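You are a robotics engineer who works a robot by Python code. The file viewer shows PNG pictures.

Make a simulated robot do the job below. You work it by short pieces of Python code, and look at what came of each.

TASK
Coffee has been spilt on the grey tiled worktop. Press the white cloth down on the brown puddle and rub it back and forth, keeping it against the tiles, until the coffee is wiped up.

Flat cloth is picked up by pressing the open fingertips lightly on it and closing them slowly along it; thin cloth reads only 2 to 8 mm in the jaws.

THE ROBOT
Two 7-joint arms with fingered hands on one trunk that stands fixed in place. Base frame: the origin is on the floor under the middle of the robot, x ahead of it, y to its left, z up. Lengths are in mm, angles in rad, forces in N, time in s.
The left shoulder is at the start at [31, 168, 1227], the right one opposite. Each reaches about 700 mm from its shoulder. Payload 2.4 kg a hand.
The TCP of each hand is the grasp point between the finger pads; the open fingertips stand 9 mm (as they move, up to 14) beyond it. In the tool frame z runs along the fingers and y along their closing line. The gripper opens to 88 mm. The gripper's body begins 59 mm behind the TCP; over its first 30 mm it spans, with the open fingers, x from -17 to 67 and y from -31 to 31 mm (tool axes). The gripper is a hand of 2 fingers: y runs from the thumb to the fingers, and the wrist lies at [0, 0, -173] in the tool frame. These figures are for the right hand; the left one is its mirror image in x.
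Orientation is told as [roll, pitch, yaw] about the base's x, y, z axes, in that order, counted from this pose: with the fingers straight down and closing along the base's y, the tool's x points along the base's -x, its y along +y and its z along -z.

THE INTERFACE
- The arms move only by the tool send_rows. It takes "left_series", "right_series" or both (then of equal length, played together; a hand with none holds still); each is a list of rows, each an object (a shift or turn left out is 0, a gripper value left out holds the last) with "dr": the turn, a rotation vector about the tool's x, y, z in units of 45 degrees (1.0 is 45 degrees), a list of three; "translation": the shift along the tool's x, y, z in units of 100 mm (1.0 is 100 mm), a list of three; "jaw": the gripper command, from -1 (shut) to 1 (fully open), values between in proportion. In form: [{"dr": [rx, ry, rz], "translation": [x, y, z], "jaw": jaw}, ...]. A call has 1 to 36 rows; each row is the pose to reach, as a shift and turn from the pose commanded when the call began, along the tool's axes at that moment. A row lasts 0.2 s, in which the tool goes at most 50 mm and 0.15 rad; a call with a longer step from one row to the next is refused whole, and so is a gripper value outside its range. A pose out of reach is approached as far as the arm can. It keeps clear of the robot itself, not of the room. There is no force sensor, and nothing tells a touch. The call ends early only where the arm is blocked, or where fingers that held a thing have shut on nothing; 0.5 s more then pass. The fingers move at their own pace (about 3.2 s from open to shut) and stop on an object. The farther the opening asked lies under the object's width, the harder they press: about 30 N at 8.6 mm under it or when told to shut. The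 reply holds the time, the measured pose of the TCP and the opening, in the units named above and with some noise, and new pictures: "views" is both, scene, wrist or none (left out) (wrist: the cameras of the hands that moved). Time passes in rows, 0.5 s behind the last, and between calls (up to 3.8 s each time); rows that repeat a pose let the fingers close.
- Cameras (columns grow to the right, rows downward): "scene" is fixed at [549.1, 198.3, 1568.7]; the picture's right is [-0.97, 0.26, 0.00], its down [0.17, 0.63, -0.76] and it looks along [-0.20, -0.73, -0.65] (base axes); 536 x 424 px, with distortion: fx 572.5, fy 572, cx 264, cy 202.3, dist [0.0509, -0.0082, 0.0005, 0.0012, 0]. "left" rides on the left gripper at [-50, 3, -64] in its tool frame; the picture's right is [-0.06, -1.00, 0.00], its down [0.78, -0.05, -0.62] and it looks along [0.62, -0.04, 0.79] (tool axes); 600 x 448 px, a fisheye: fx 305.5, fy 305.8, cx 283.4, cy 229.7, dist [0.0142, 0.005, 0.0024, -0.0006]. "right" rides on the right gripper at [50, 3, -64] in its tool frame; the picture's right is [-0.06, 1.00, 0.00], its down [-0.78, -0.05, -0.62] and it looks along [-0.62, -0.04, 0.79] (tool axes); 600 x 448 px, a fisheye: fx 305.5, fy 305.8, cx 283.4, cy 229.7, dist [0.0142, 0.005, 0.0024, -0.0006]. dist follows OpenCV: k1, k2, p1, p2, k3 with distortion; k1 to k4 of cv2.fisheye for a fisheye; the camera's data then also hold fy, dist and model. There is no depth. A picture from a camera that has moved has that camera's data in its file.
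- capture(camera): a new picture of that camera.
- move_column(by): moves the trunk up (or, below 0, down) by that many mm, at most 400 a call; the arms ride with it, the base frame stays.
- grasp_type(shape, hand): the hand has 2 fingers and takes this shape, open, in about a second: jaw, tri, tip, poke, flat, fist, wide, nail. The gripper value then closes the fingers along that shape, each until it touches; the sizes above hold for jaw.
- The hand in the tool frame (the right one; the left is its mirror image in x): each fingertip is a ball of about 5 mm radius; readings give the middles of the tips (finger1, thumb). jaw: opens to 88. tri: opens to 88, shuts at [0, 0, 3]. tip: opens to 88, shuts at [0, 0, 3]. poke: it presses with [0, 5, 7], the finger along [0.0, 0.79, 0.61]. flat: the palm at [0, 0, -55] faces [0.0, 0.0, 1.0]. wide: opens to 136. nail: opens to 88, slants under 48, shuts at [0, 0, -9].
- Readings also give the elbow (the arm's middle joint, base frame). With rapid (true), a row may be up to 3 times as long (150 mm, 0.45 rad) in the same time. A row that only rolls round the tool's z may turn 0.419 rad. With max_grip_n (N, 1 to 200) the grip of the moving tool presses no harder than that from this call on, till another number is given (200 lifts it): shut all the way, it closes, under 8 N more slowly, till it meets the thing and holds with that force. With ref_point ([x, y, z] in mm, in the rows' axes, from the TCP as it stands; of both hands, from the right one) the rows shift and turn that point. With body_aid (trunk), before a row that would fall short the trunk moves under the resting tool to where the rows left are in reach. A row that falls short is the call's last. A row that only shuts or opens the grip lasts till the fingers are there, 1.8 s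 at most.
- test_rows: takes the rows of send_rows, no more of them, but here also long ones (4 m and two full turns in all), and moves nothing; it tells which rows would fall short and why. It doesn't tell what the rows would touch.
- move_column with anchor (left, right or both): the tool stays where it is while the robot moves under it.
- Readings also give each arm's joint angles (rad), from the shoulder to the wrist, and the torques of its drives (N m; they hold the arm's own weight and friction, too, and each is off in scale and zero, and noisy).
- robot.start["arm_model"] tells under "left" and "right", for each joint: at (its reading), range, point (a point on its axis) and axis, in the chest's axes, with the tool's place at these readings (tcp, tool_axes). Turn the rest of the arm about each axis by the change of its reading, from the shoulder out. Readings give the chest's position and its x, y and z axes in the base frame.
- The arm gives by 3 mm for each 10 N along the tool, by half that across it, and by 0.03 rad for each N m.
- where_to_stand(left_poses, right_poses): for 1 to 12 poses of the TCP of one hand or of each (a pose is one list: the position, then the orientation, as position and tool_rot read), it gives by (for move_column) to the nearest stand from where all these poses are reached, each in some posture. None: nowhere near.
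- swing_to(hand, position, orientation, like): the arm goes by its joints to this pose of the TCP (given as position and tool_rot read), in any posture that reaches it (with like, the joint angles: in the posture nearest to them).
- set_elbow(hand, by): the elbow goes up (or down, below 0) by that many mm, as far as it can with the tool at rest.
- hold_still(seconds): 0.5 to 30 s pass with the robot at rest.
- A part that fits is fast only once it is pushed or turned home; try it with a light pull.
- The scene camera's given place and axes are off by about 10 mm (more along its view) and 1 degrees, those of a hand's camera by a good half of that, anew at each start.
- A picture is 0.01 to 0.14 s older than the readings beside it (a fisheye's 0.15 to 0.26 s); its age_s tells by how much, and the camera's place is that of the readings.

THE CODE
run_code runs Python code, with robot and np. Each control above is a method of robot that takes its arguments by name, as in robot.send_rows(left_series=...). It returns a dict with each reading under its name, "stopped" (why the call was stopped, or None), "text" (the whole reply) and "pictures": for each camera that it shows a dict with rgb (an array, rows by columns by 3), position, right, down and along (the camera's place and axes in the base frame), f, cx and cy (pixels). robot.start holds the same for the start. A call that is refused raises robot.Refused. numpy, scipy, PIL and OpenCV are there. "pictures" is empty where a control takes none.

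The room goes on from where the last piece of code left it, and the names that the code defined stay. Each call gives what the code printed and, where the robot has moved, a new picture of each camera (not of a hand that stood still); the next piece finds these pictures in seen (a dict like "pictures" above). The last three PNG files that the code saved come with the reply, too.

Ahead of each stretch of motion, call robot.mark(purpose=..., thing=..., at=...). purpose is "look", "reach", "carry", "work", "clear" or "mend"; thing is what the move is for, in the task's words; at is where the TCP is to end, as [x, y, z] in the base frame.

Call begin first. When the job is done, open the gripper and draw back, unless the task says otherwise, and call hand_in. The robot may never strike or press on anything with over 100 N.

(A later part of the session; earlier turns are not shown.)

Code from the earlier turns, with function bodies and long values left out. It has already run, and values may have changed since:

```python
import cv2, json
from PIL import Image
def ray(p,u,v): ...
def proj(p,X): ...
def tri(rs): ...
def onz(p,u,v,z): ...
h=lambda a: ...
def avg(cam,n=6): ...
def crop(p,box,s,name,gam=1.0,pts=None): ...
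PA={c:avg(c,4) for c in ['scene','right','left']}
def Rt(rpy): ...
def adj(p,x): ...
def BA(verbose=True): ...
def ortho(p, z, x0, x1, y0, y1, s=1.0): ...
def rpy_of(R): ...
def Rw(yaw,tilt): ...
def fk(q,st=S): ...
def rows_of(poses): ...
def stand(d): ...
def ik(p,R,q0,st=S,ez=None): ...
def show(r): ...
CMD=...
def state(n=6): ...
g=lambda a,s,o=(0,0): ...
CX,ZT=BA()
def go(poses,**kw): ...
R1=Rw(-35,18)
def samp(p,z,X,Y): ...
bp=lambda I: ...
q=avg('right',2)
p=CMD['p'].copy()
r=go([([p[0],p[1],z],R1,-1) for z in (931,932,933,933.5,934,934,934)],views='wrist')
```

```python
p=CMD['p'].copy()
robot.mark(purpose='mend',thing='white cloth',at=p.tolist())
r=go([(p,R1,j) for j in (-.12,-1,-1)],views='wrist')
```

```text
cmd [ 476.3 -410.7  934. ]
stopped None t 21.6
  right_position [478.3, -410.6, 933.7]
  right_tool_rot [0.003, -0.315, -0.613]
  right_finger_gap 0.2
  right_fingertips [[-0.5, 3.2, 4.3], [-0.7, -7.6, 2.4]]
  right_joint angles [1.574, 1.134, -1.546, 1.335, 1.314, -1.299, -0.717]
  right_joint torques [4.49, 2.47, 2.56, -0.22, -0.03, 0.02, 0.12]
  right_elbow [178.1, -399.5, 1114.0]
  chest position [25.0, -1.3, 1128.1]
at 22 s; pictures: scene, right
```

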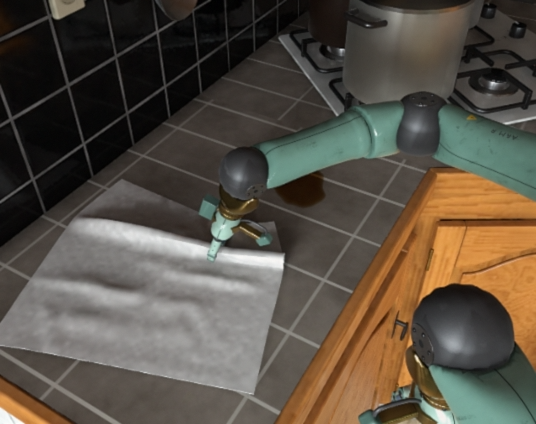

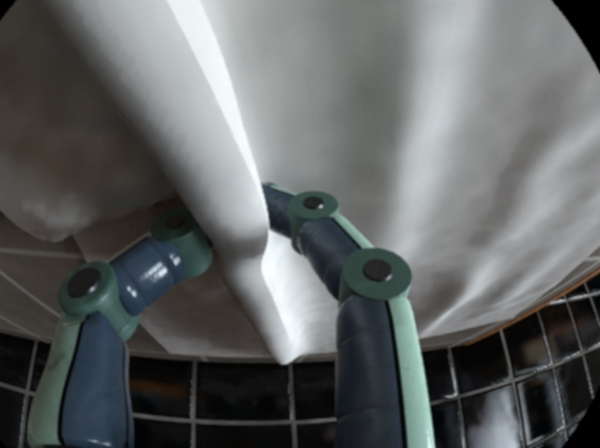

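```python
c0=np.array([304.,-547]); es=np.array([1,1])/2**.5; et=np.array([1,-1])/2**.5
def st(s,t,z): return np.r_[c0+es*s+et*t,z]
R2=Rw(-45,18)
a=CMD['p'].copy(); b=st(10,-35,938)
n=12; ps=[]
for i in range(1,n+1):
    u=i/n; w=u*u*(3-2*u)
    p=a+(b-a)*w; p[2]+=24*np.sin(np.pi*u)**0.7 if i<n else 0
    ps.append((p,Rw(-35-10*w,18)))
print(robot.test_rows(right_series=rows_of(ps+[(st(s,t,927),R2) for s,t in [(-60,-50),(60,-50),(-68,0),(65,0),(-68,50),(55,50)]]))['text'])
robot.mark(purpose='carry',thing='white cloth',at=b.tolist())
r=go(ps,views='wrist')
```

```text
every row is in reach
right fingertips at the last pose, as now bent (base frame): [[383.0, -542.0, 923.0], [375.0, -549.0, 923.0]]
cmd [ 286.3 -515.2  938. ]
stopped None t 24.6
  right_position [285.4, -514.6, 938.0]
  right_tool_rot [0.001, -0.311, -0.782]
  right_finger_gap 0.2
  right_fingertips [[-0.5, 3.2, 4.3], [-0.7, -7.6, 2.4]]
  right_joint angles [1.576, 1.829, -1.588, 1.785, 1.349, -1.246, -0.785]
  right_joint torques [0.64, 1.49, 2.92, -0.99, -0.06, 0.0, 0.1]
  right_elbow [-1.5, -434.0, 1130.2]
  chest position [24.1, -1.5, 1126.0]
at 25 s; pictures: scene, right
```

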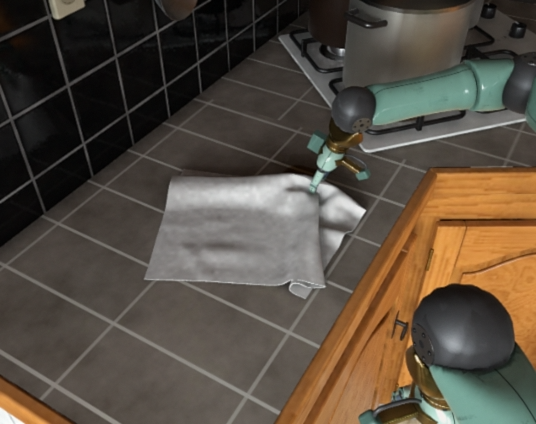

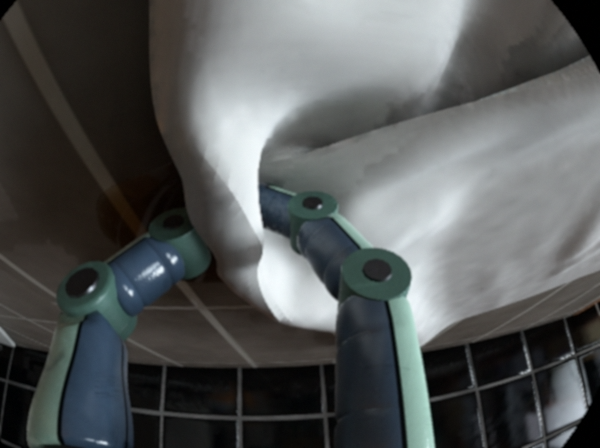

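```python
PD={c:avg(c,4) for c in ['scene','right']}
crop(PD['scene'],(130,110,400,320),4,'a.png',0.7)
crop(PD['right'],(0,0,600,448),2,'b.png',0.5)
Image.fromarray(np.hstack([ortho(adj(PD[c],CX[c]),ZT,120,620,-800,-300,1.3) for c in PD])).save('c.png')
```

```text
at 25 s; pictures: a.png, b.png, c.png
```

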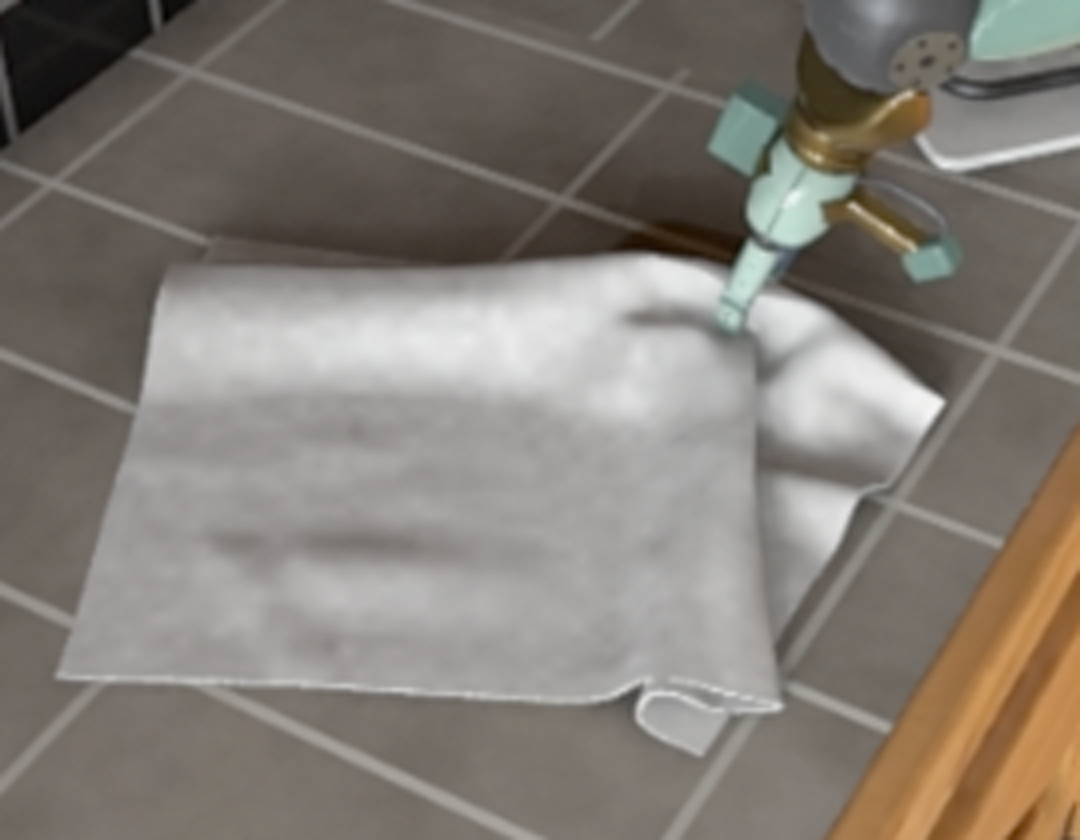

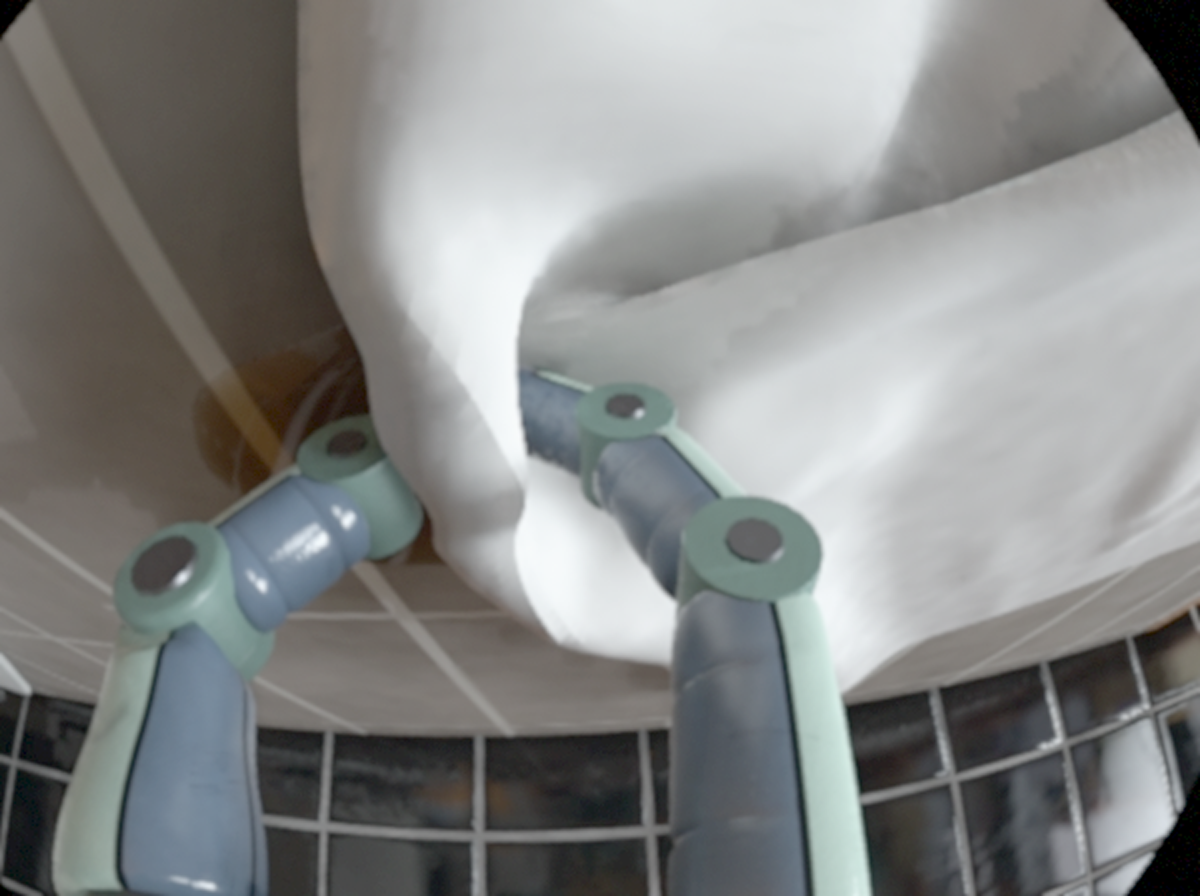

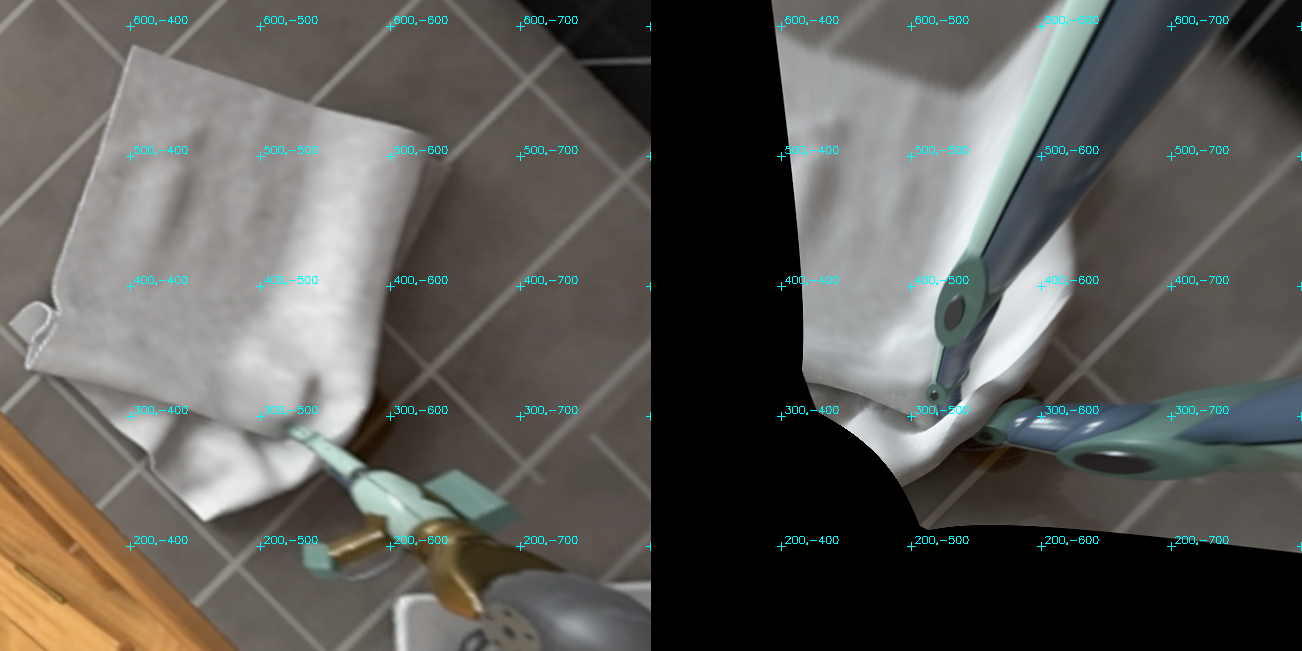

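```python
rfree=r
R3=Rt(np.radians([-9,-18,-45]))
def force(r,r0=None):
    q=np.array(r['right_joint angles']); p0=fk(q,r)[0]
    J=np.stack([(fk(q+1e-4*np.eye(7)[i],r)[0]-p0)/1e-4/1000 for i in range(7)],1)
    dt=np.array(r['right_joint torques'])-np.array((r0 or rfree)['right_joint torques'])
    W=1/np.array([.3,.6,.2,.2,.08,.08,.05])
    return -np.linalg.lstsq(J.T*W[:,None],dt*W,rcond=None)[0].round(1)
robot.mark(purpose='work',thing='white cloth on the brown puddle',at=st(10,-35,929).tolist())
r=go([(st(10,-35,z),Rt(np.radians([a,-18,-45]))) for z,a in [(936,-3),(933,-6.5),(930.5,-9),(929,-9)]],views='wrist')
print(force(r))
```

```text
cmd [ 286.3 -515.2  929. ]
stopped None t 25.7
  right_position [287.0, -514.0, 932.2]
  right_tool_rot [-0.16, -0.321, -0.786]
  right_finger_gap 1.3
  right_fingertips [[0.1, 3.5, 2.6], [-0.7, -7.6, 2.4]]
  right_joint angles [1.531, 1.759, -1.578, 1.799, 1.213, -1.351, -0.658]
  right_joint torques [-0.71, 3.18, 0.53, -0.54, 0.69, -0.43, 0.12]
  right_elbow [18.4, -435.0, 1130.8]
  chest position [24.4, -1.7, 1127.1]
[ 2.7 -2.2  5.4]
at 26 s; pictures: scene, right
```

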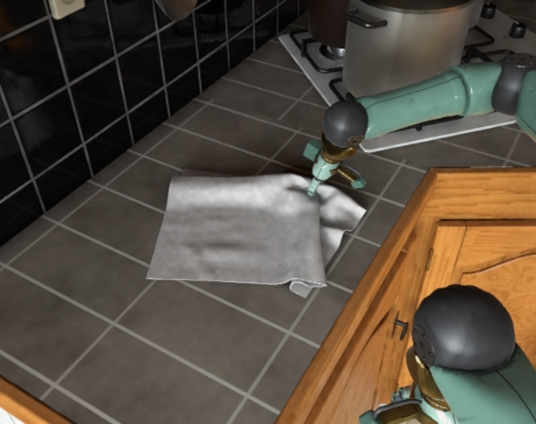

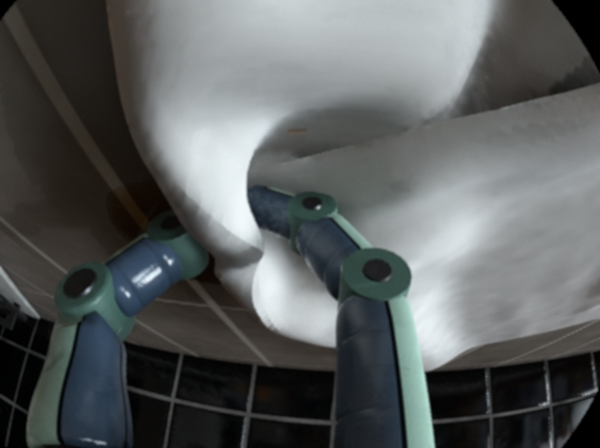

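```python
def strokes(start,ends,z,R):
    ps=[];a=np.array(start,float)
    for s,t,n in ends:
        b=np.array([s,t],float)
        for i in range(1,n+1):
            u=i/n;w=(1-np.cos(np.pi*u))/2
            ps.append((st(a[0]+(b[0]-a[0])*w,a[1]+(b[1]-a[1])*u,z),R))
        a=b
    return ps
ps=strokes((10,-35),[(-58,-45,4),(45,-38,6),(-68,-28,6),(55,-17,6),(-74,-6,6),(58,5,6)],929,R3)
robot.mark(purpose='work',thing='white cloth on the brown puddle',at=ps[-1][0].tolist())
r=go(ps,views='wrist'); print(force(r))
```

```text
cmd [ 348.5 -509.5  929. ]
stopped None t 32.8
  right_position [347.5, -509.0, 931.8]
  right_tool_rot [-0.16, -0.315, -0.786]
  right_finger_gap 2.6
  right_fingertips [[0.1, 3.5, 2.6], [-0.2, -8.3, 2.5]]
  right_joint angles [1.522, 1.534, -1.546, 1.59, 1.213, -1.384, -0.649]
  right_joint torques [1.49, 0.44, 1.78, -0.46, 0.54, 0.35, 0.09]
  right_elbow [80.5, -439.9, 1120.7]
  chest position [24.3, -2.8, 1128.1]
[-1.8 -2.2  3.1]
at 33 s; pictures: scene, right
```

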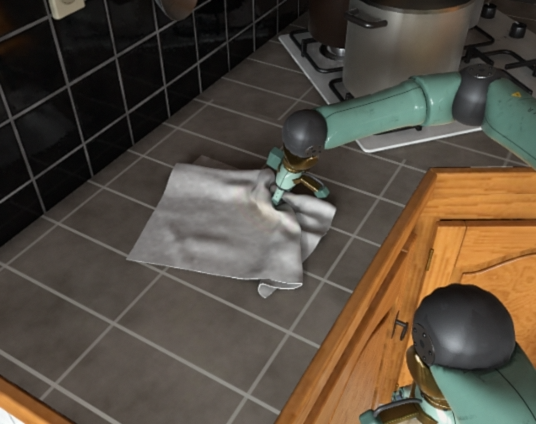

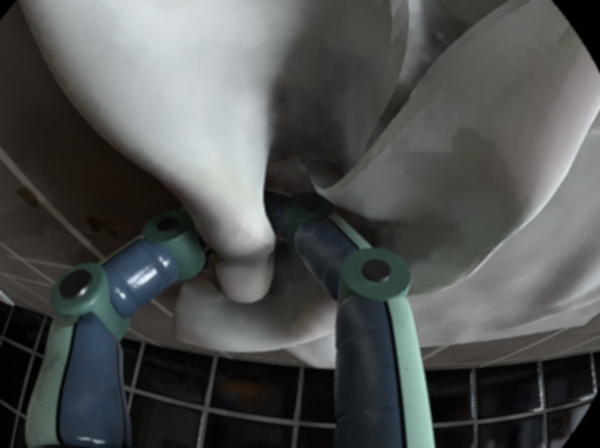

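```python
PE={c:avg(c,5) for c in ['scene','right']}
crop(PE['scene'],(180,100,420,300),5,'a.png',0.7)
crop(PE['right'],(0,40,300,380),3,'b.png',0.5)
Image.fromarray(np.hstack([ortho(adj(PE[c],CX[c]),ZT,160,430,-700,-430,2.5) for c in PE])).save('c.png')
for uv in [(27,197),(100,227)]:
    X=onz(adj(PE['right'],CX['right']),*uv,920); print(X,(X[:2]-c0)@es,(X[:2]-c0)@et)
```

```text
[ 279.29743885 -588.42036943  920.        ] -46.75597260220616 11.821275598995786
[ 316.37573638 -580.97338909  920.        ] -15.271846693682427 32.77378092284684
at 33 s; pictures: a.png, b.png, c.png
```

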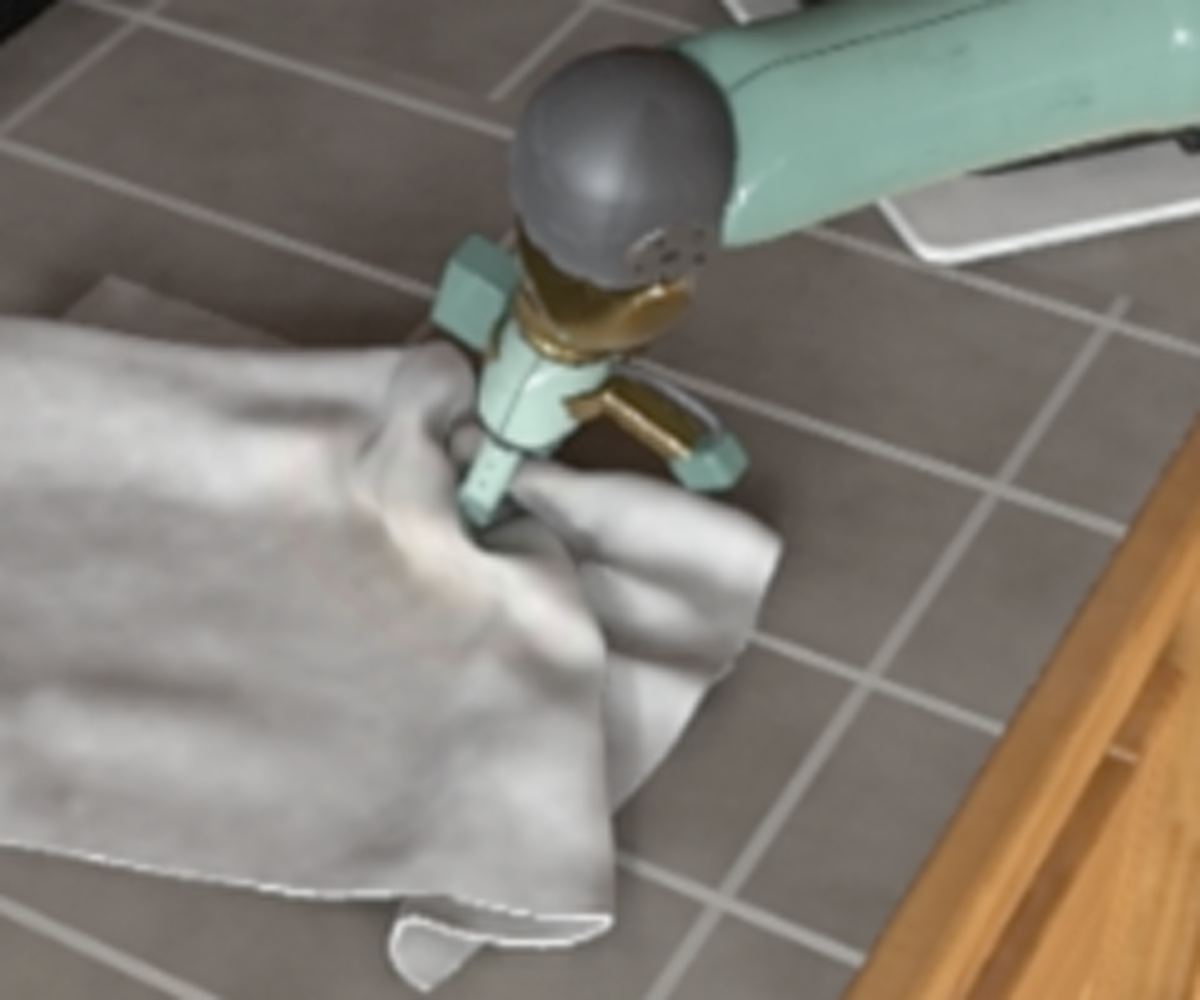

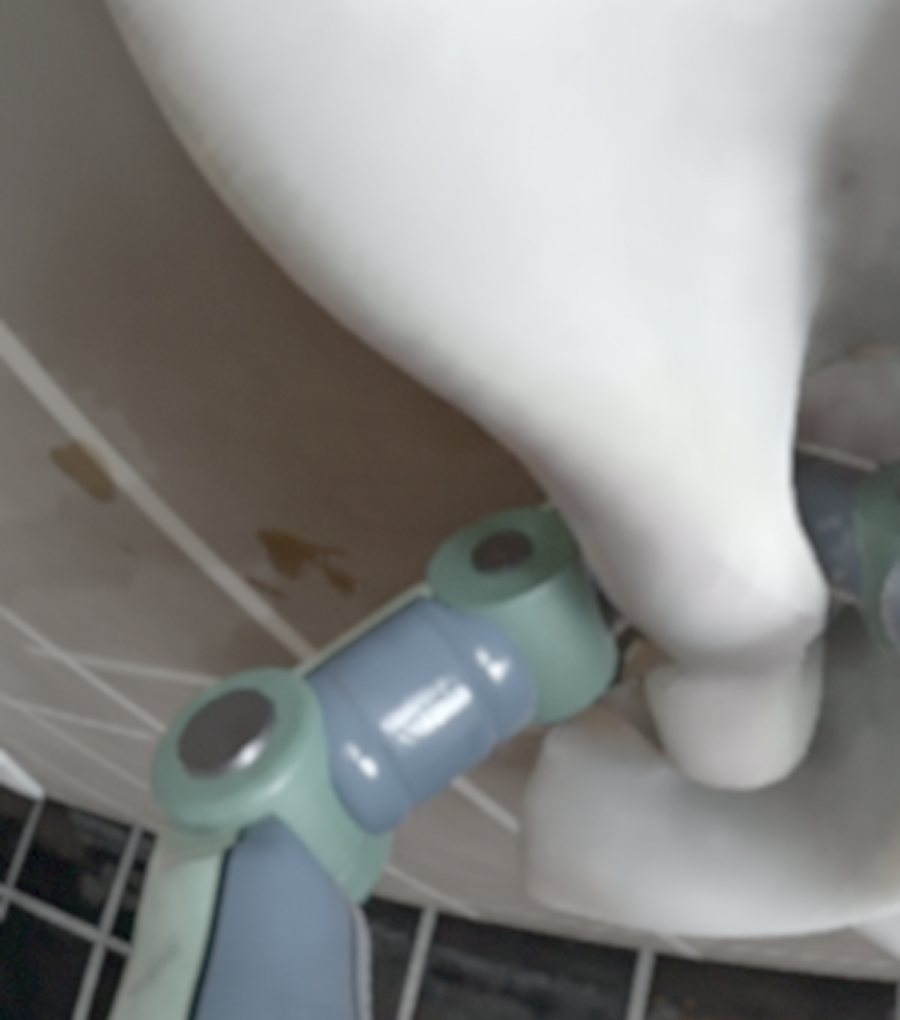

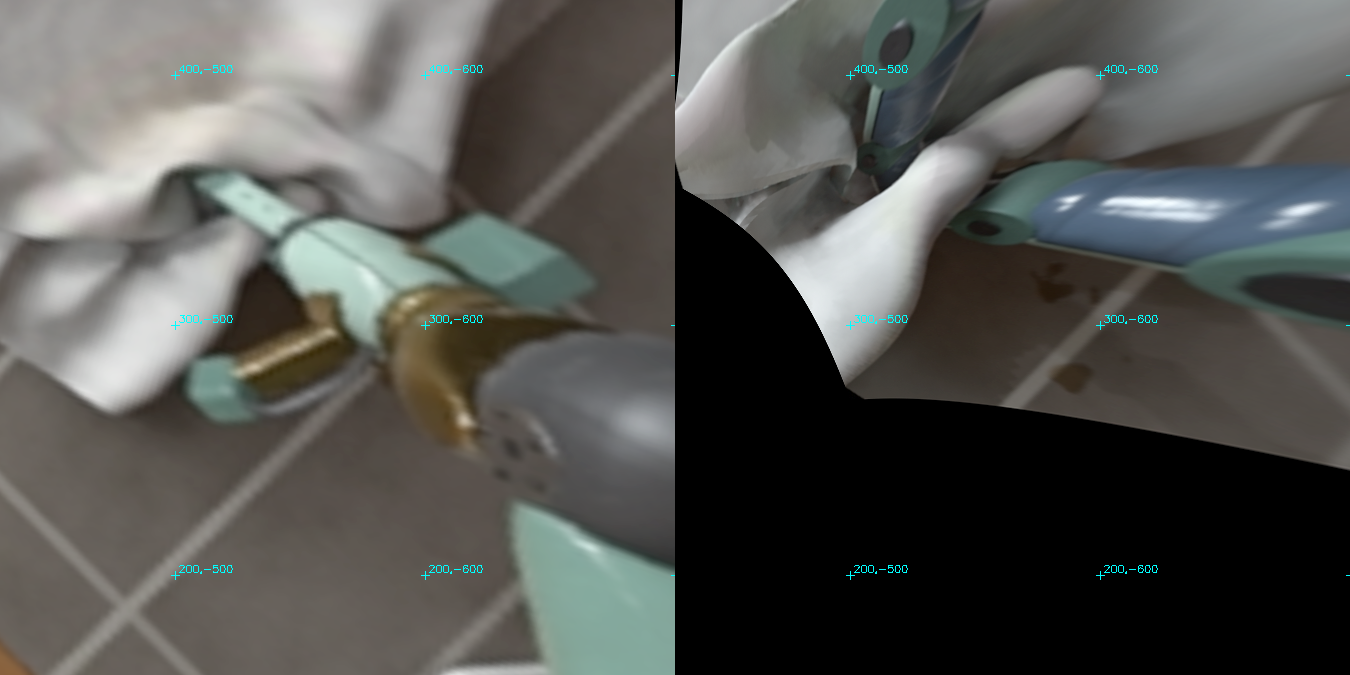

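```python
ps=strokes((58,5),[(-80,13,6),(52,23,6),(-80,32,6),(58,44,6)],929,R3)
robot.mark(purpose='work',thing='white cloth on the brown puddle',at=ps[-1][0].tolist())
r=go(ps,views='wrist'); print(force(r))
PE={c:avg(c,5) for c in ['scene','right']}
crop(PE['scene'],(180,100,420,300),5,'a.png',0.7)
crop(PE['right'],(0,0,300,340),3,'b.png',0.5)
Image.fromarray(np.hstack([ortho(adj(PE[c],CX[c]),ZT,160,430,-700,-430,2.5) for c in PE])).save('c.png')
```

```text
cmd [ 376.1 -537.1  929. ]
stopped None t 38.0
  right_position [374.9, -538.3, 931.6]
  right_tool_rot [-0.161, -0.316, -0.787]
  right_finger_gap 2.3
  right_fingertips [[0.1, 3.5, 2.6], [-0.2, -8.3, 2.5]]
  right_joint angles [1.562, 1.417, -1.576, 1.335, 1.244, -1.346, -0.785]
  right_joint torques [1.79, -0.06, 1.57, -0.06, 0.7, 0.3, 0.12]
  right_elbow [111.2, -431.3, 1118.7]
  chest position [24.2, -2.2, 1126.9]
[-1.9 -3.1  3.2]
at 38 s; pictures: scene, right, a.png, b.png, c.png
```

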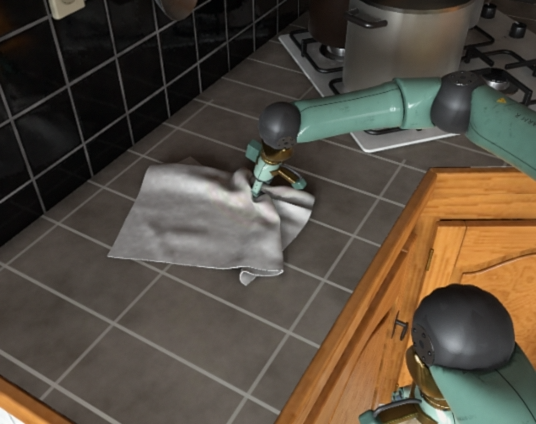

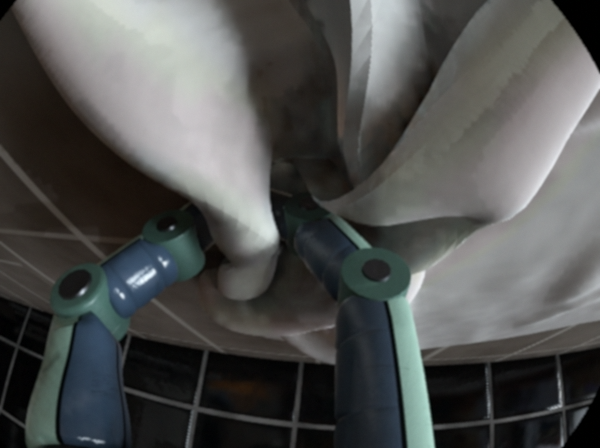

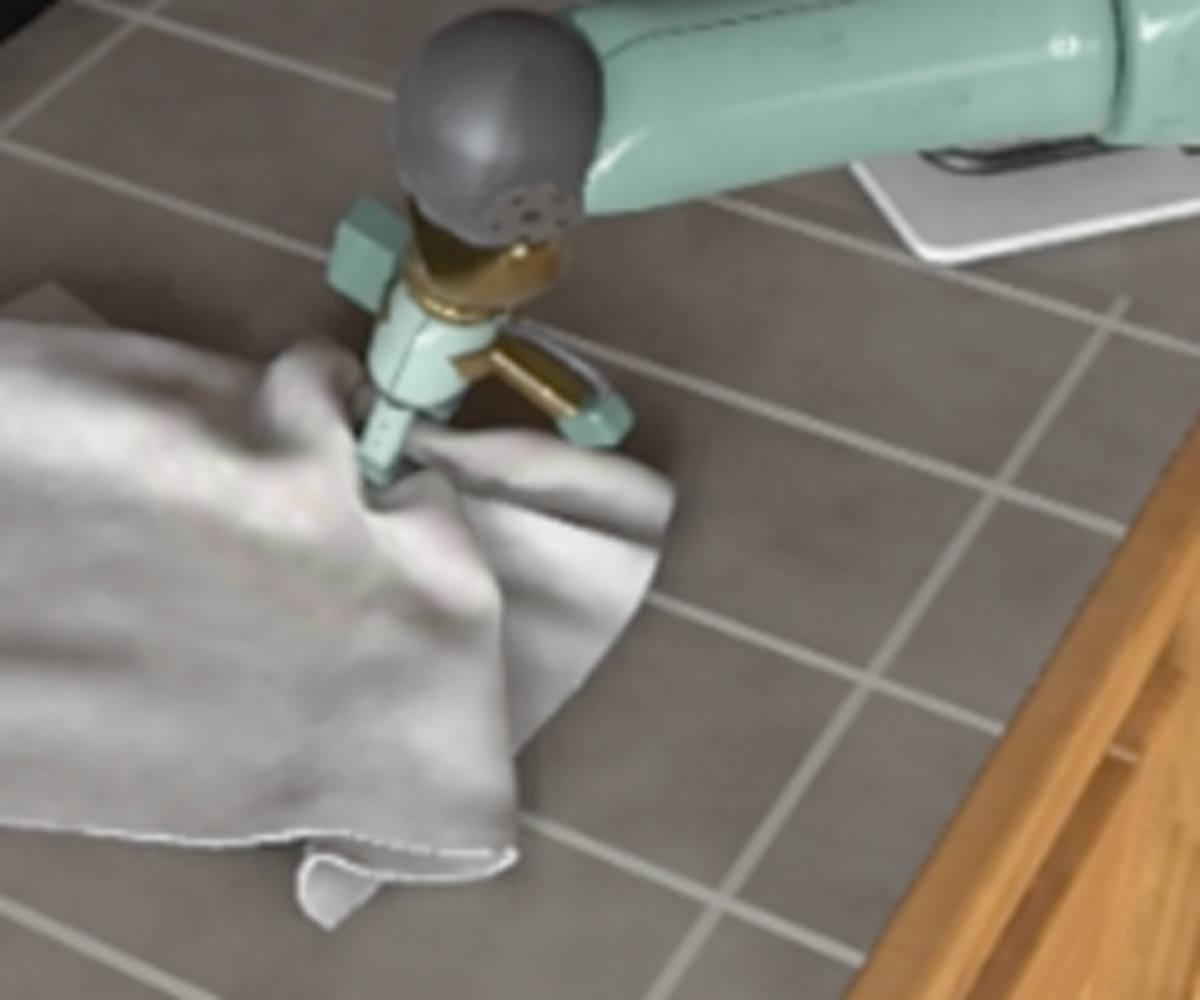

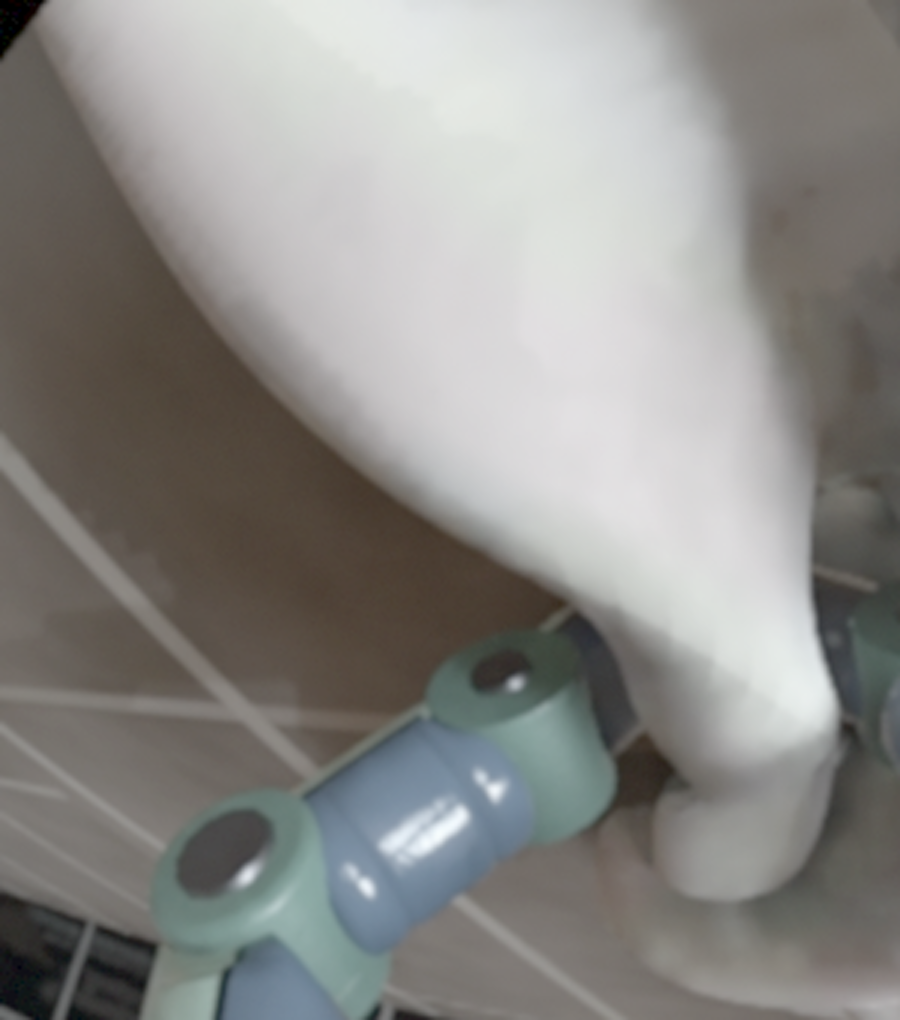

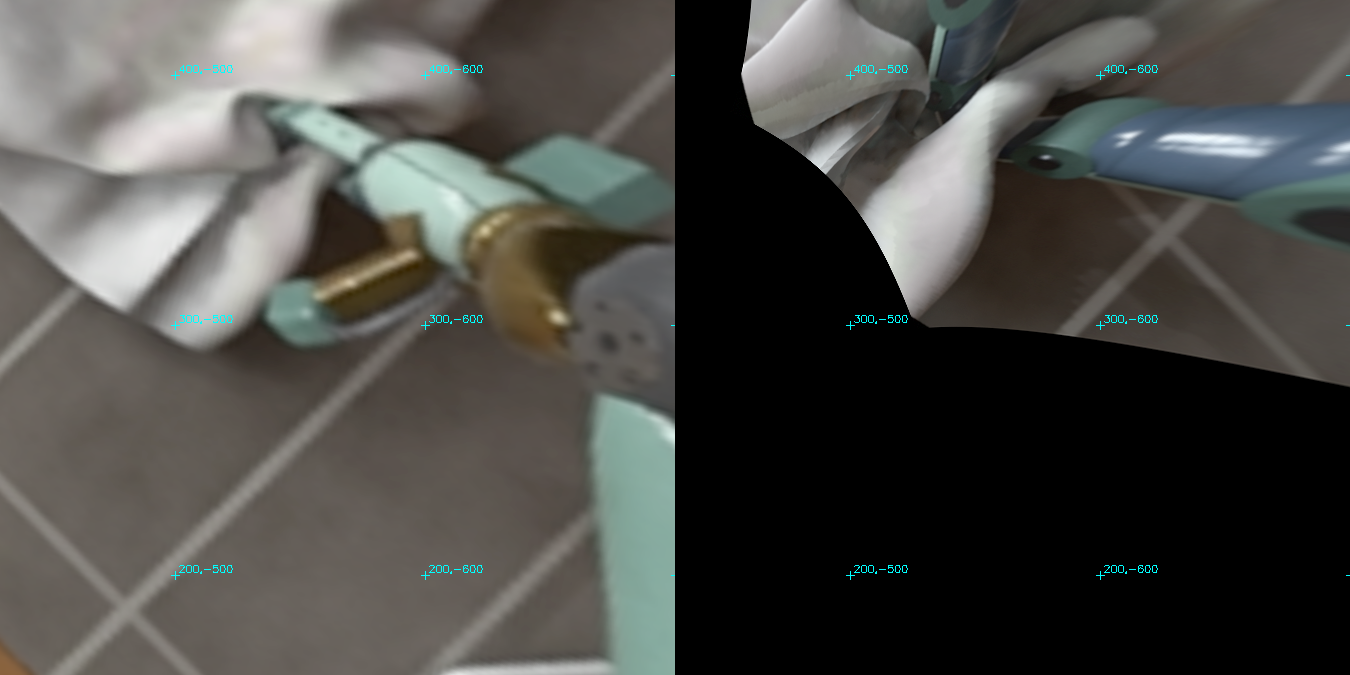

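```python
a=CMD['p'].copy(); b=np.array([478,-414,933.5]); n=9; ps=[]
for i in range(1,n+1):
    u=i/n;w=(1-np.cos(np.pi*u))/2
    ps.append((a+(b-a)*w,Rt(np.radians([-9*(1-w),-18,-45]))))
print(robot.test_rows(right_series=rows_of(ps))['text'])
robot.mark(purpose='carry',thing='white cloth',at=b.tolist())
r=go(ps,views='wrist')
PF={c:avg(c,8) for c in ['scene','right']}
bx=(240,130,360,235)
cr=lambda p:cv2.resize((255*(p['rgb'][bx[1]:bx[3],bx[0]:bx[2]]/255.)**.7).astype(np.uint8),None,fx=6,fy=6,interpolation=cv2.INTER_CUBIC)
Image.fromarray(np.hstack([cr(PA['scene']),cr(PF['scene'])])).save('a.png')
```

```text
every row is in reach
right fingertips at the last pose, as now bent (base frame): [[482.0, -413.0, 930.0], [474.0, -421.0, 931.0]]
cmd [ 478.  -414.   933.5]
stopped None t 40.1
  right_position [478.4, -413.5, 934.1]
  right_tool_rot [-0.003, -0.312, -0.786]
  right_finger_gap 2.3
  right_fingertips [[0.1, 3.5, 2.6], [-0.2, -8.3, 2.5]]
  right_joint angles [1.546, 1.1, -1.501, 1.299, 1.264, -1.361, -0.552]
  right_joint torques [5.28, 1.23, 2.73, -0.24, -0.06, 0.15, 0.12]
  right_elbow [188.4, -395.9, 1111.8]
  chest position [25.3, -1.3, 1126.2]
at 40 s; pictures: scene, right, a.png
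```

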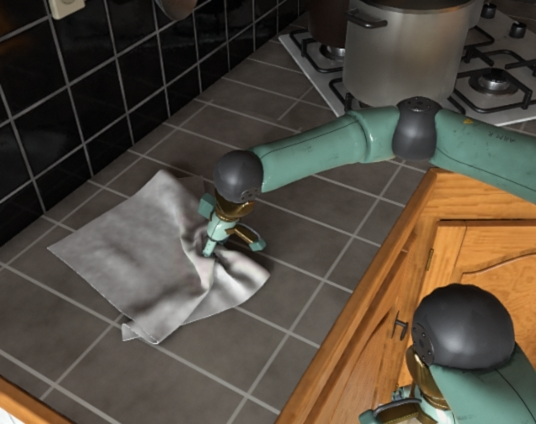

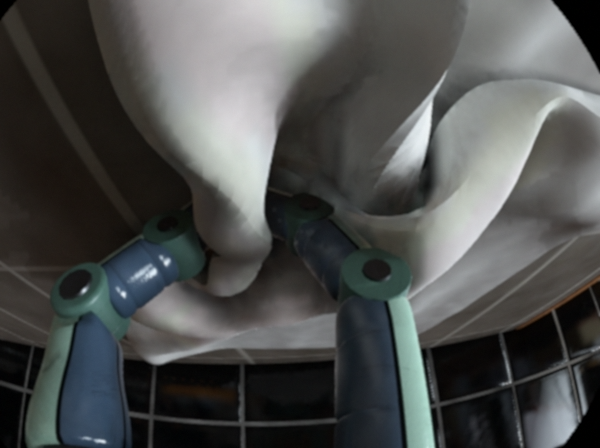

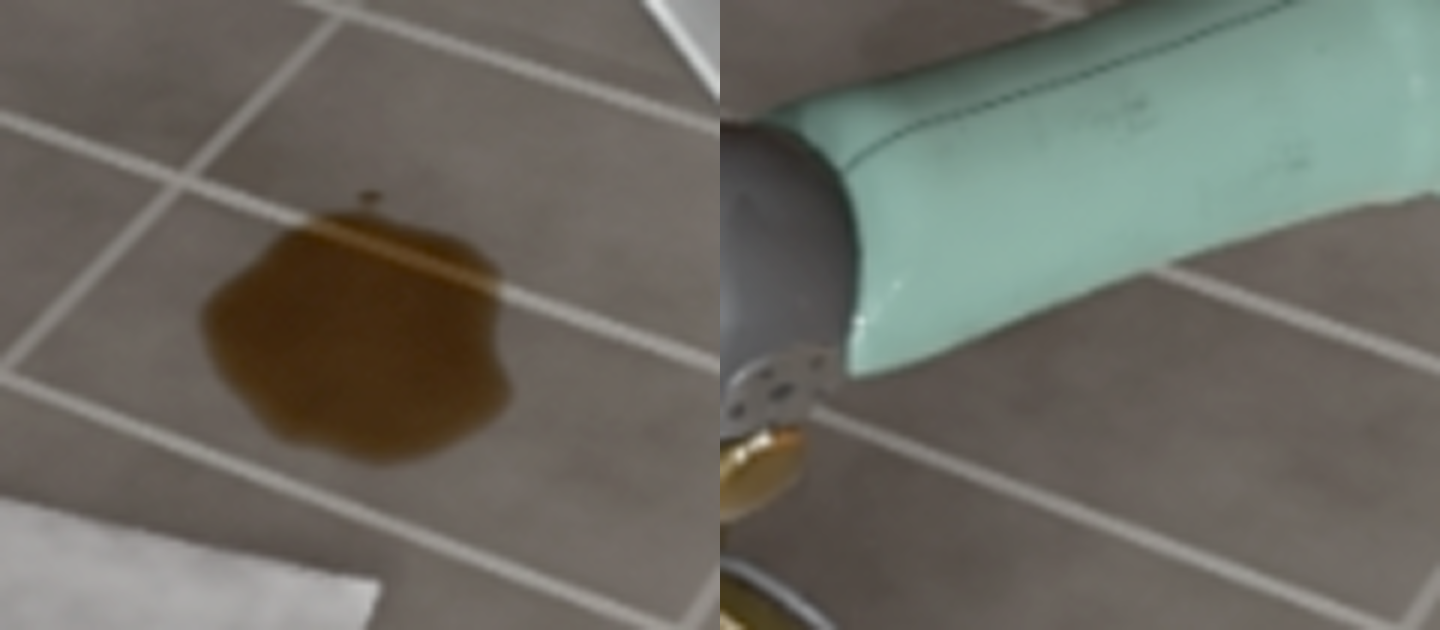

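```python
a=CMD['p'].copy()
ps=[(a+[0,0,2],R2,-.6),(a+[0,0,4],R2,-.3),(a+[0,0,6],R2,0),(a+[0,0,10],R2,.3),(a+[-1,1,19],R2,.6),(a+[-4,3,35],R2,1),(a+[-9,7,55],R2,1),(a+[-16,11,75],R2,1),(a+[-24,15,88],R2,1)]
robot.mark(purpose='clear',thing='white cloth',at=ps[-1][0].tolist())
r=go(ps,views='wrist')
```

```text
cmd [ 454.  -399.  1021.5]
stopped None t 42.3
  right_position [453.6, -399.2, 1021.6]
  right_tool_rot [-0.002, -0.312, -0.786]
  right_finger_gap 87.8
  right_fingertips [[-0.1, 49.6, 2.6], [-0.5, -49.7, 2.5]]
  right_joint angles [1.749, 1.169, -1.47, 1.466, 1.309, -1.609, -0.517]
  right_joint torques [4.77, -0.45, 2.86, -0.9, -0.04, 0.1, 0.09]
  right_elbow [169.0, -407.3, 1141.6]
  chest position [25.1, -1.2, 1126.4]
at 42 s; pictures: scene, right
```

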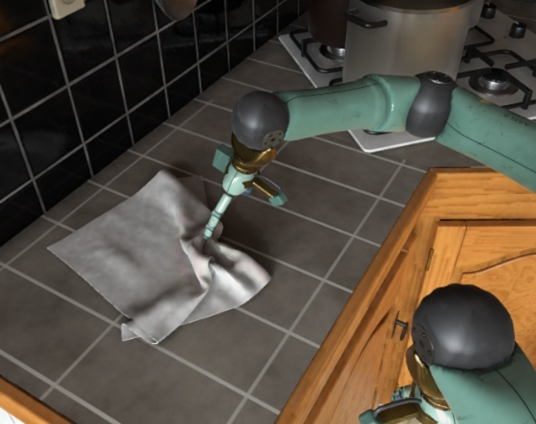

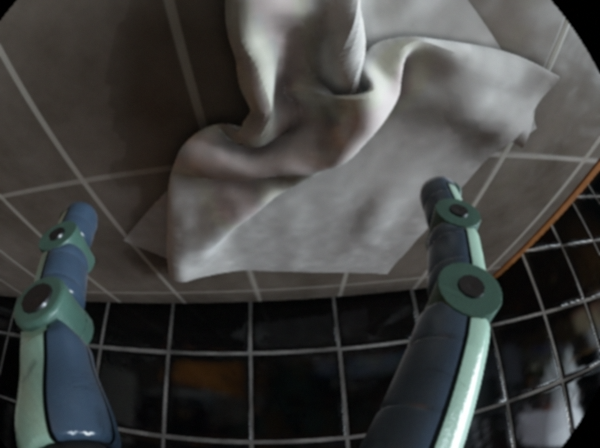

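```python
PG=avg('scene',12)
Image.fromarray(np.hstack([cr(PA['scene']),cr(PG)])).save('a.png')
def chroma(p):
    a=p['rgb'][bx[1]:bx[3],bx[0]:bx[2]].astype(float); c=(a[...,0]-a[...,2])/(a[...,0]+a[...,2]+1)
    return cv2.resize(np.clip(c*800,0,255).astype(np.uint8),None,fx=6,fy=6,interpolation=cv2.INTER_NEAREST),c
Image.fromarray(np.hstack([chroma(PA['scene'])[0],chroma(PG)[0]])).save('b.png')
m=chroma(PA['scene'])[1]>.25; print(m.sum(),np.percentile(chroma(PG)[1][m],[5,50,95,99,100]),np.median(chroma(PA['scene'])[1][~m]))
```

```text
1622 [0.02427697 0.1025641  0.12037037 0.12588964 0.15625   ] 0.09022556390977443
at 42 s; pictures: a.png, b.png
```

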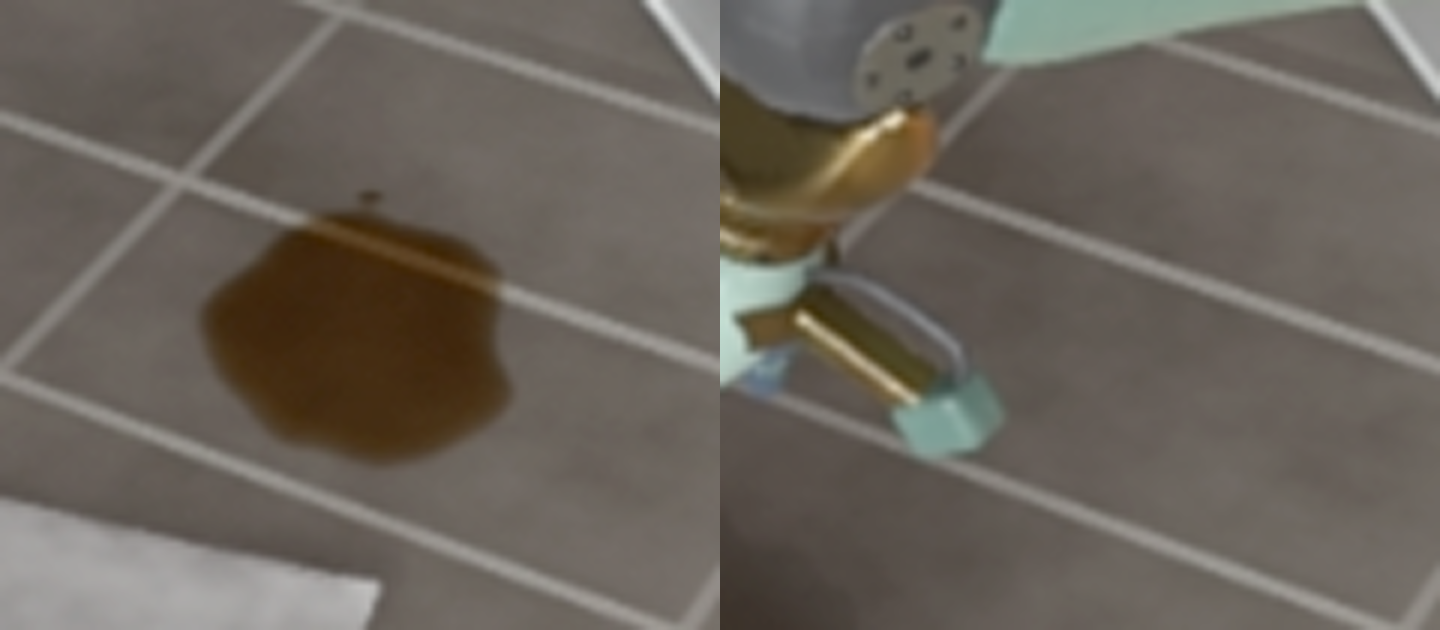

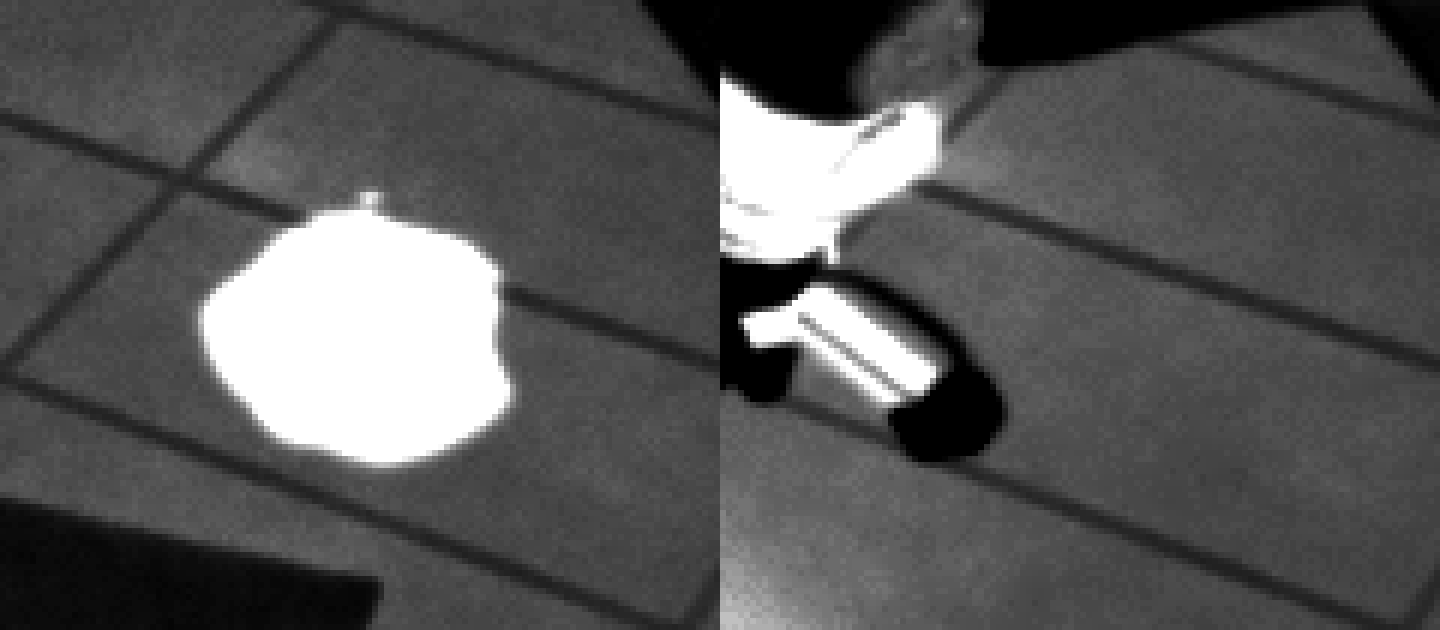

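```python
a=CMD['p'].copy(); b=np.array([285,-325,1065.]); n=8; ps=[]
for i in range(1,n+1):
    u=i/n;w=(1-np.cos(np.pi*u))/2
    ps.append((a+(b-a)*w,Rw(-45,18-12*w)))
t=robot.test_rows(right_series=rows_of(ps))['text']; print(t)
if t.startswith('every row'):
    robot.mark(purpose='clear',thing='white cloth',at=b.tolist())
    r=go(ps,views='wrist')
    PH={c:avg(c,8) for c in ['scene','right']}
    crop(PH['scene'],(0,0,536,424),2,'a.png',0.8)
    Image.fromarray(np.hstack([ortho(adj(PH[c],CX[c]),ZT,160,430,-700,-430,2.5) for c in PH])).save('c.png')
```

```text
every row is in reach
right fingertips at the last pose, as now bent (base frame): [[321.0, -290.0, 1061.0], [251.0, -361.0, 1061.0]]
cmd [ 285. -325. 1065.]
stopped None t 44.3
  right_position [284.1, -327.5, 1064.3]
  right_tool_rot [-0.002, -0.11, -0.788]
  right_finger_gap 87.8
  right_fingertips [[-0.1, 49.6, 2.6], [-0.5, -49.7, 2.5]]
  right_joint angles [1.827, 1.541, -1.281, 2.173, 1.731, -1.932, -0.14]
  right_joint torques [2.35, -0.15, 2.47, -0.98, 0.07, -0.03, 0.09]
  right_elbow [71.8, -437.3, 1138.8]
  chest position [25.3, -2.1, 1126.9]
at 44 s; pictures: scene, right, a.png, c.png
```

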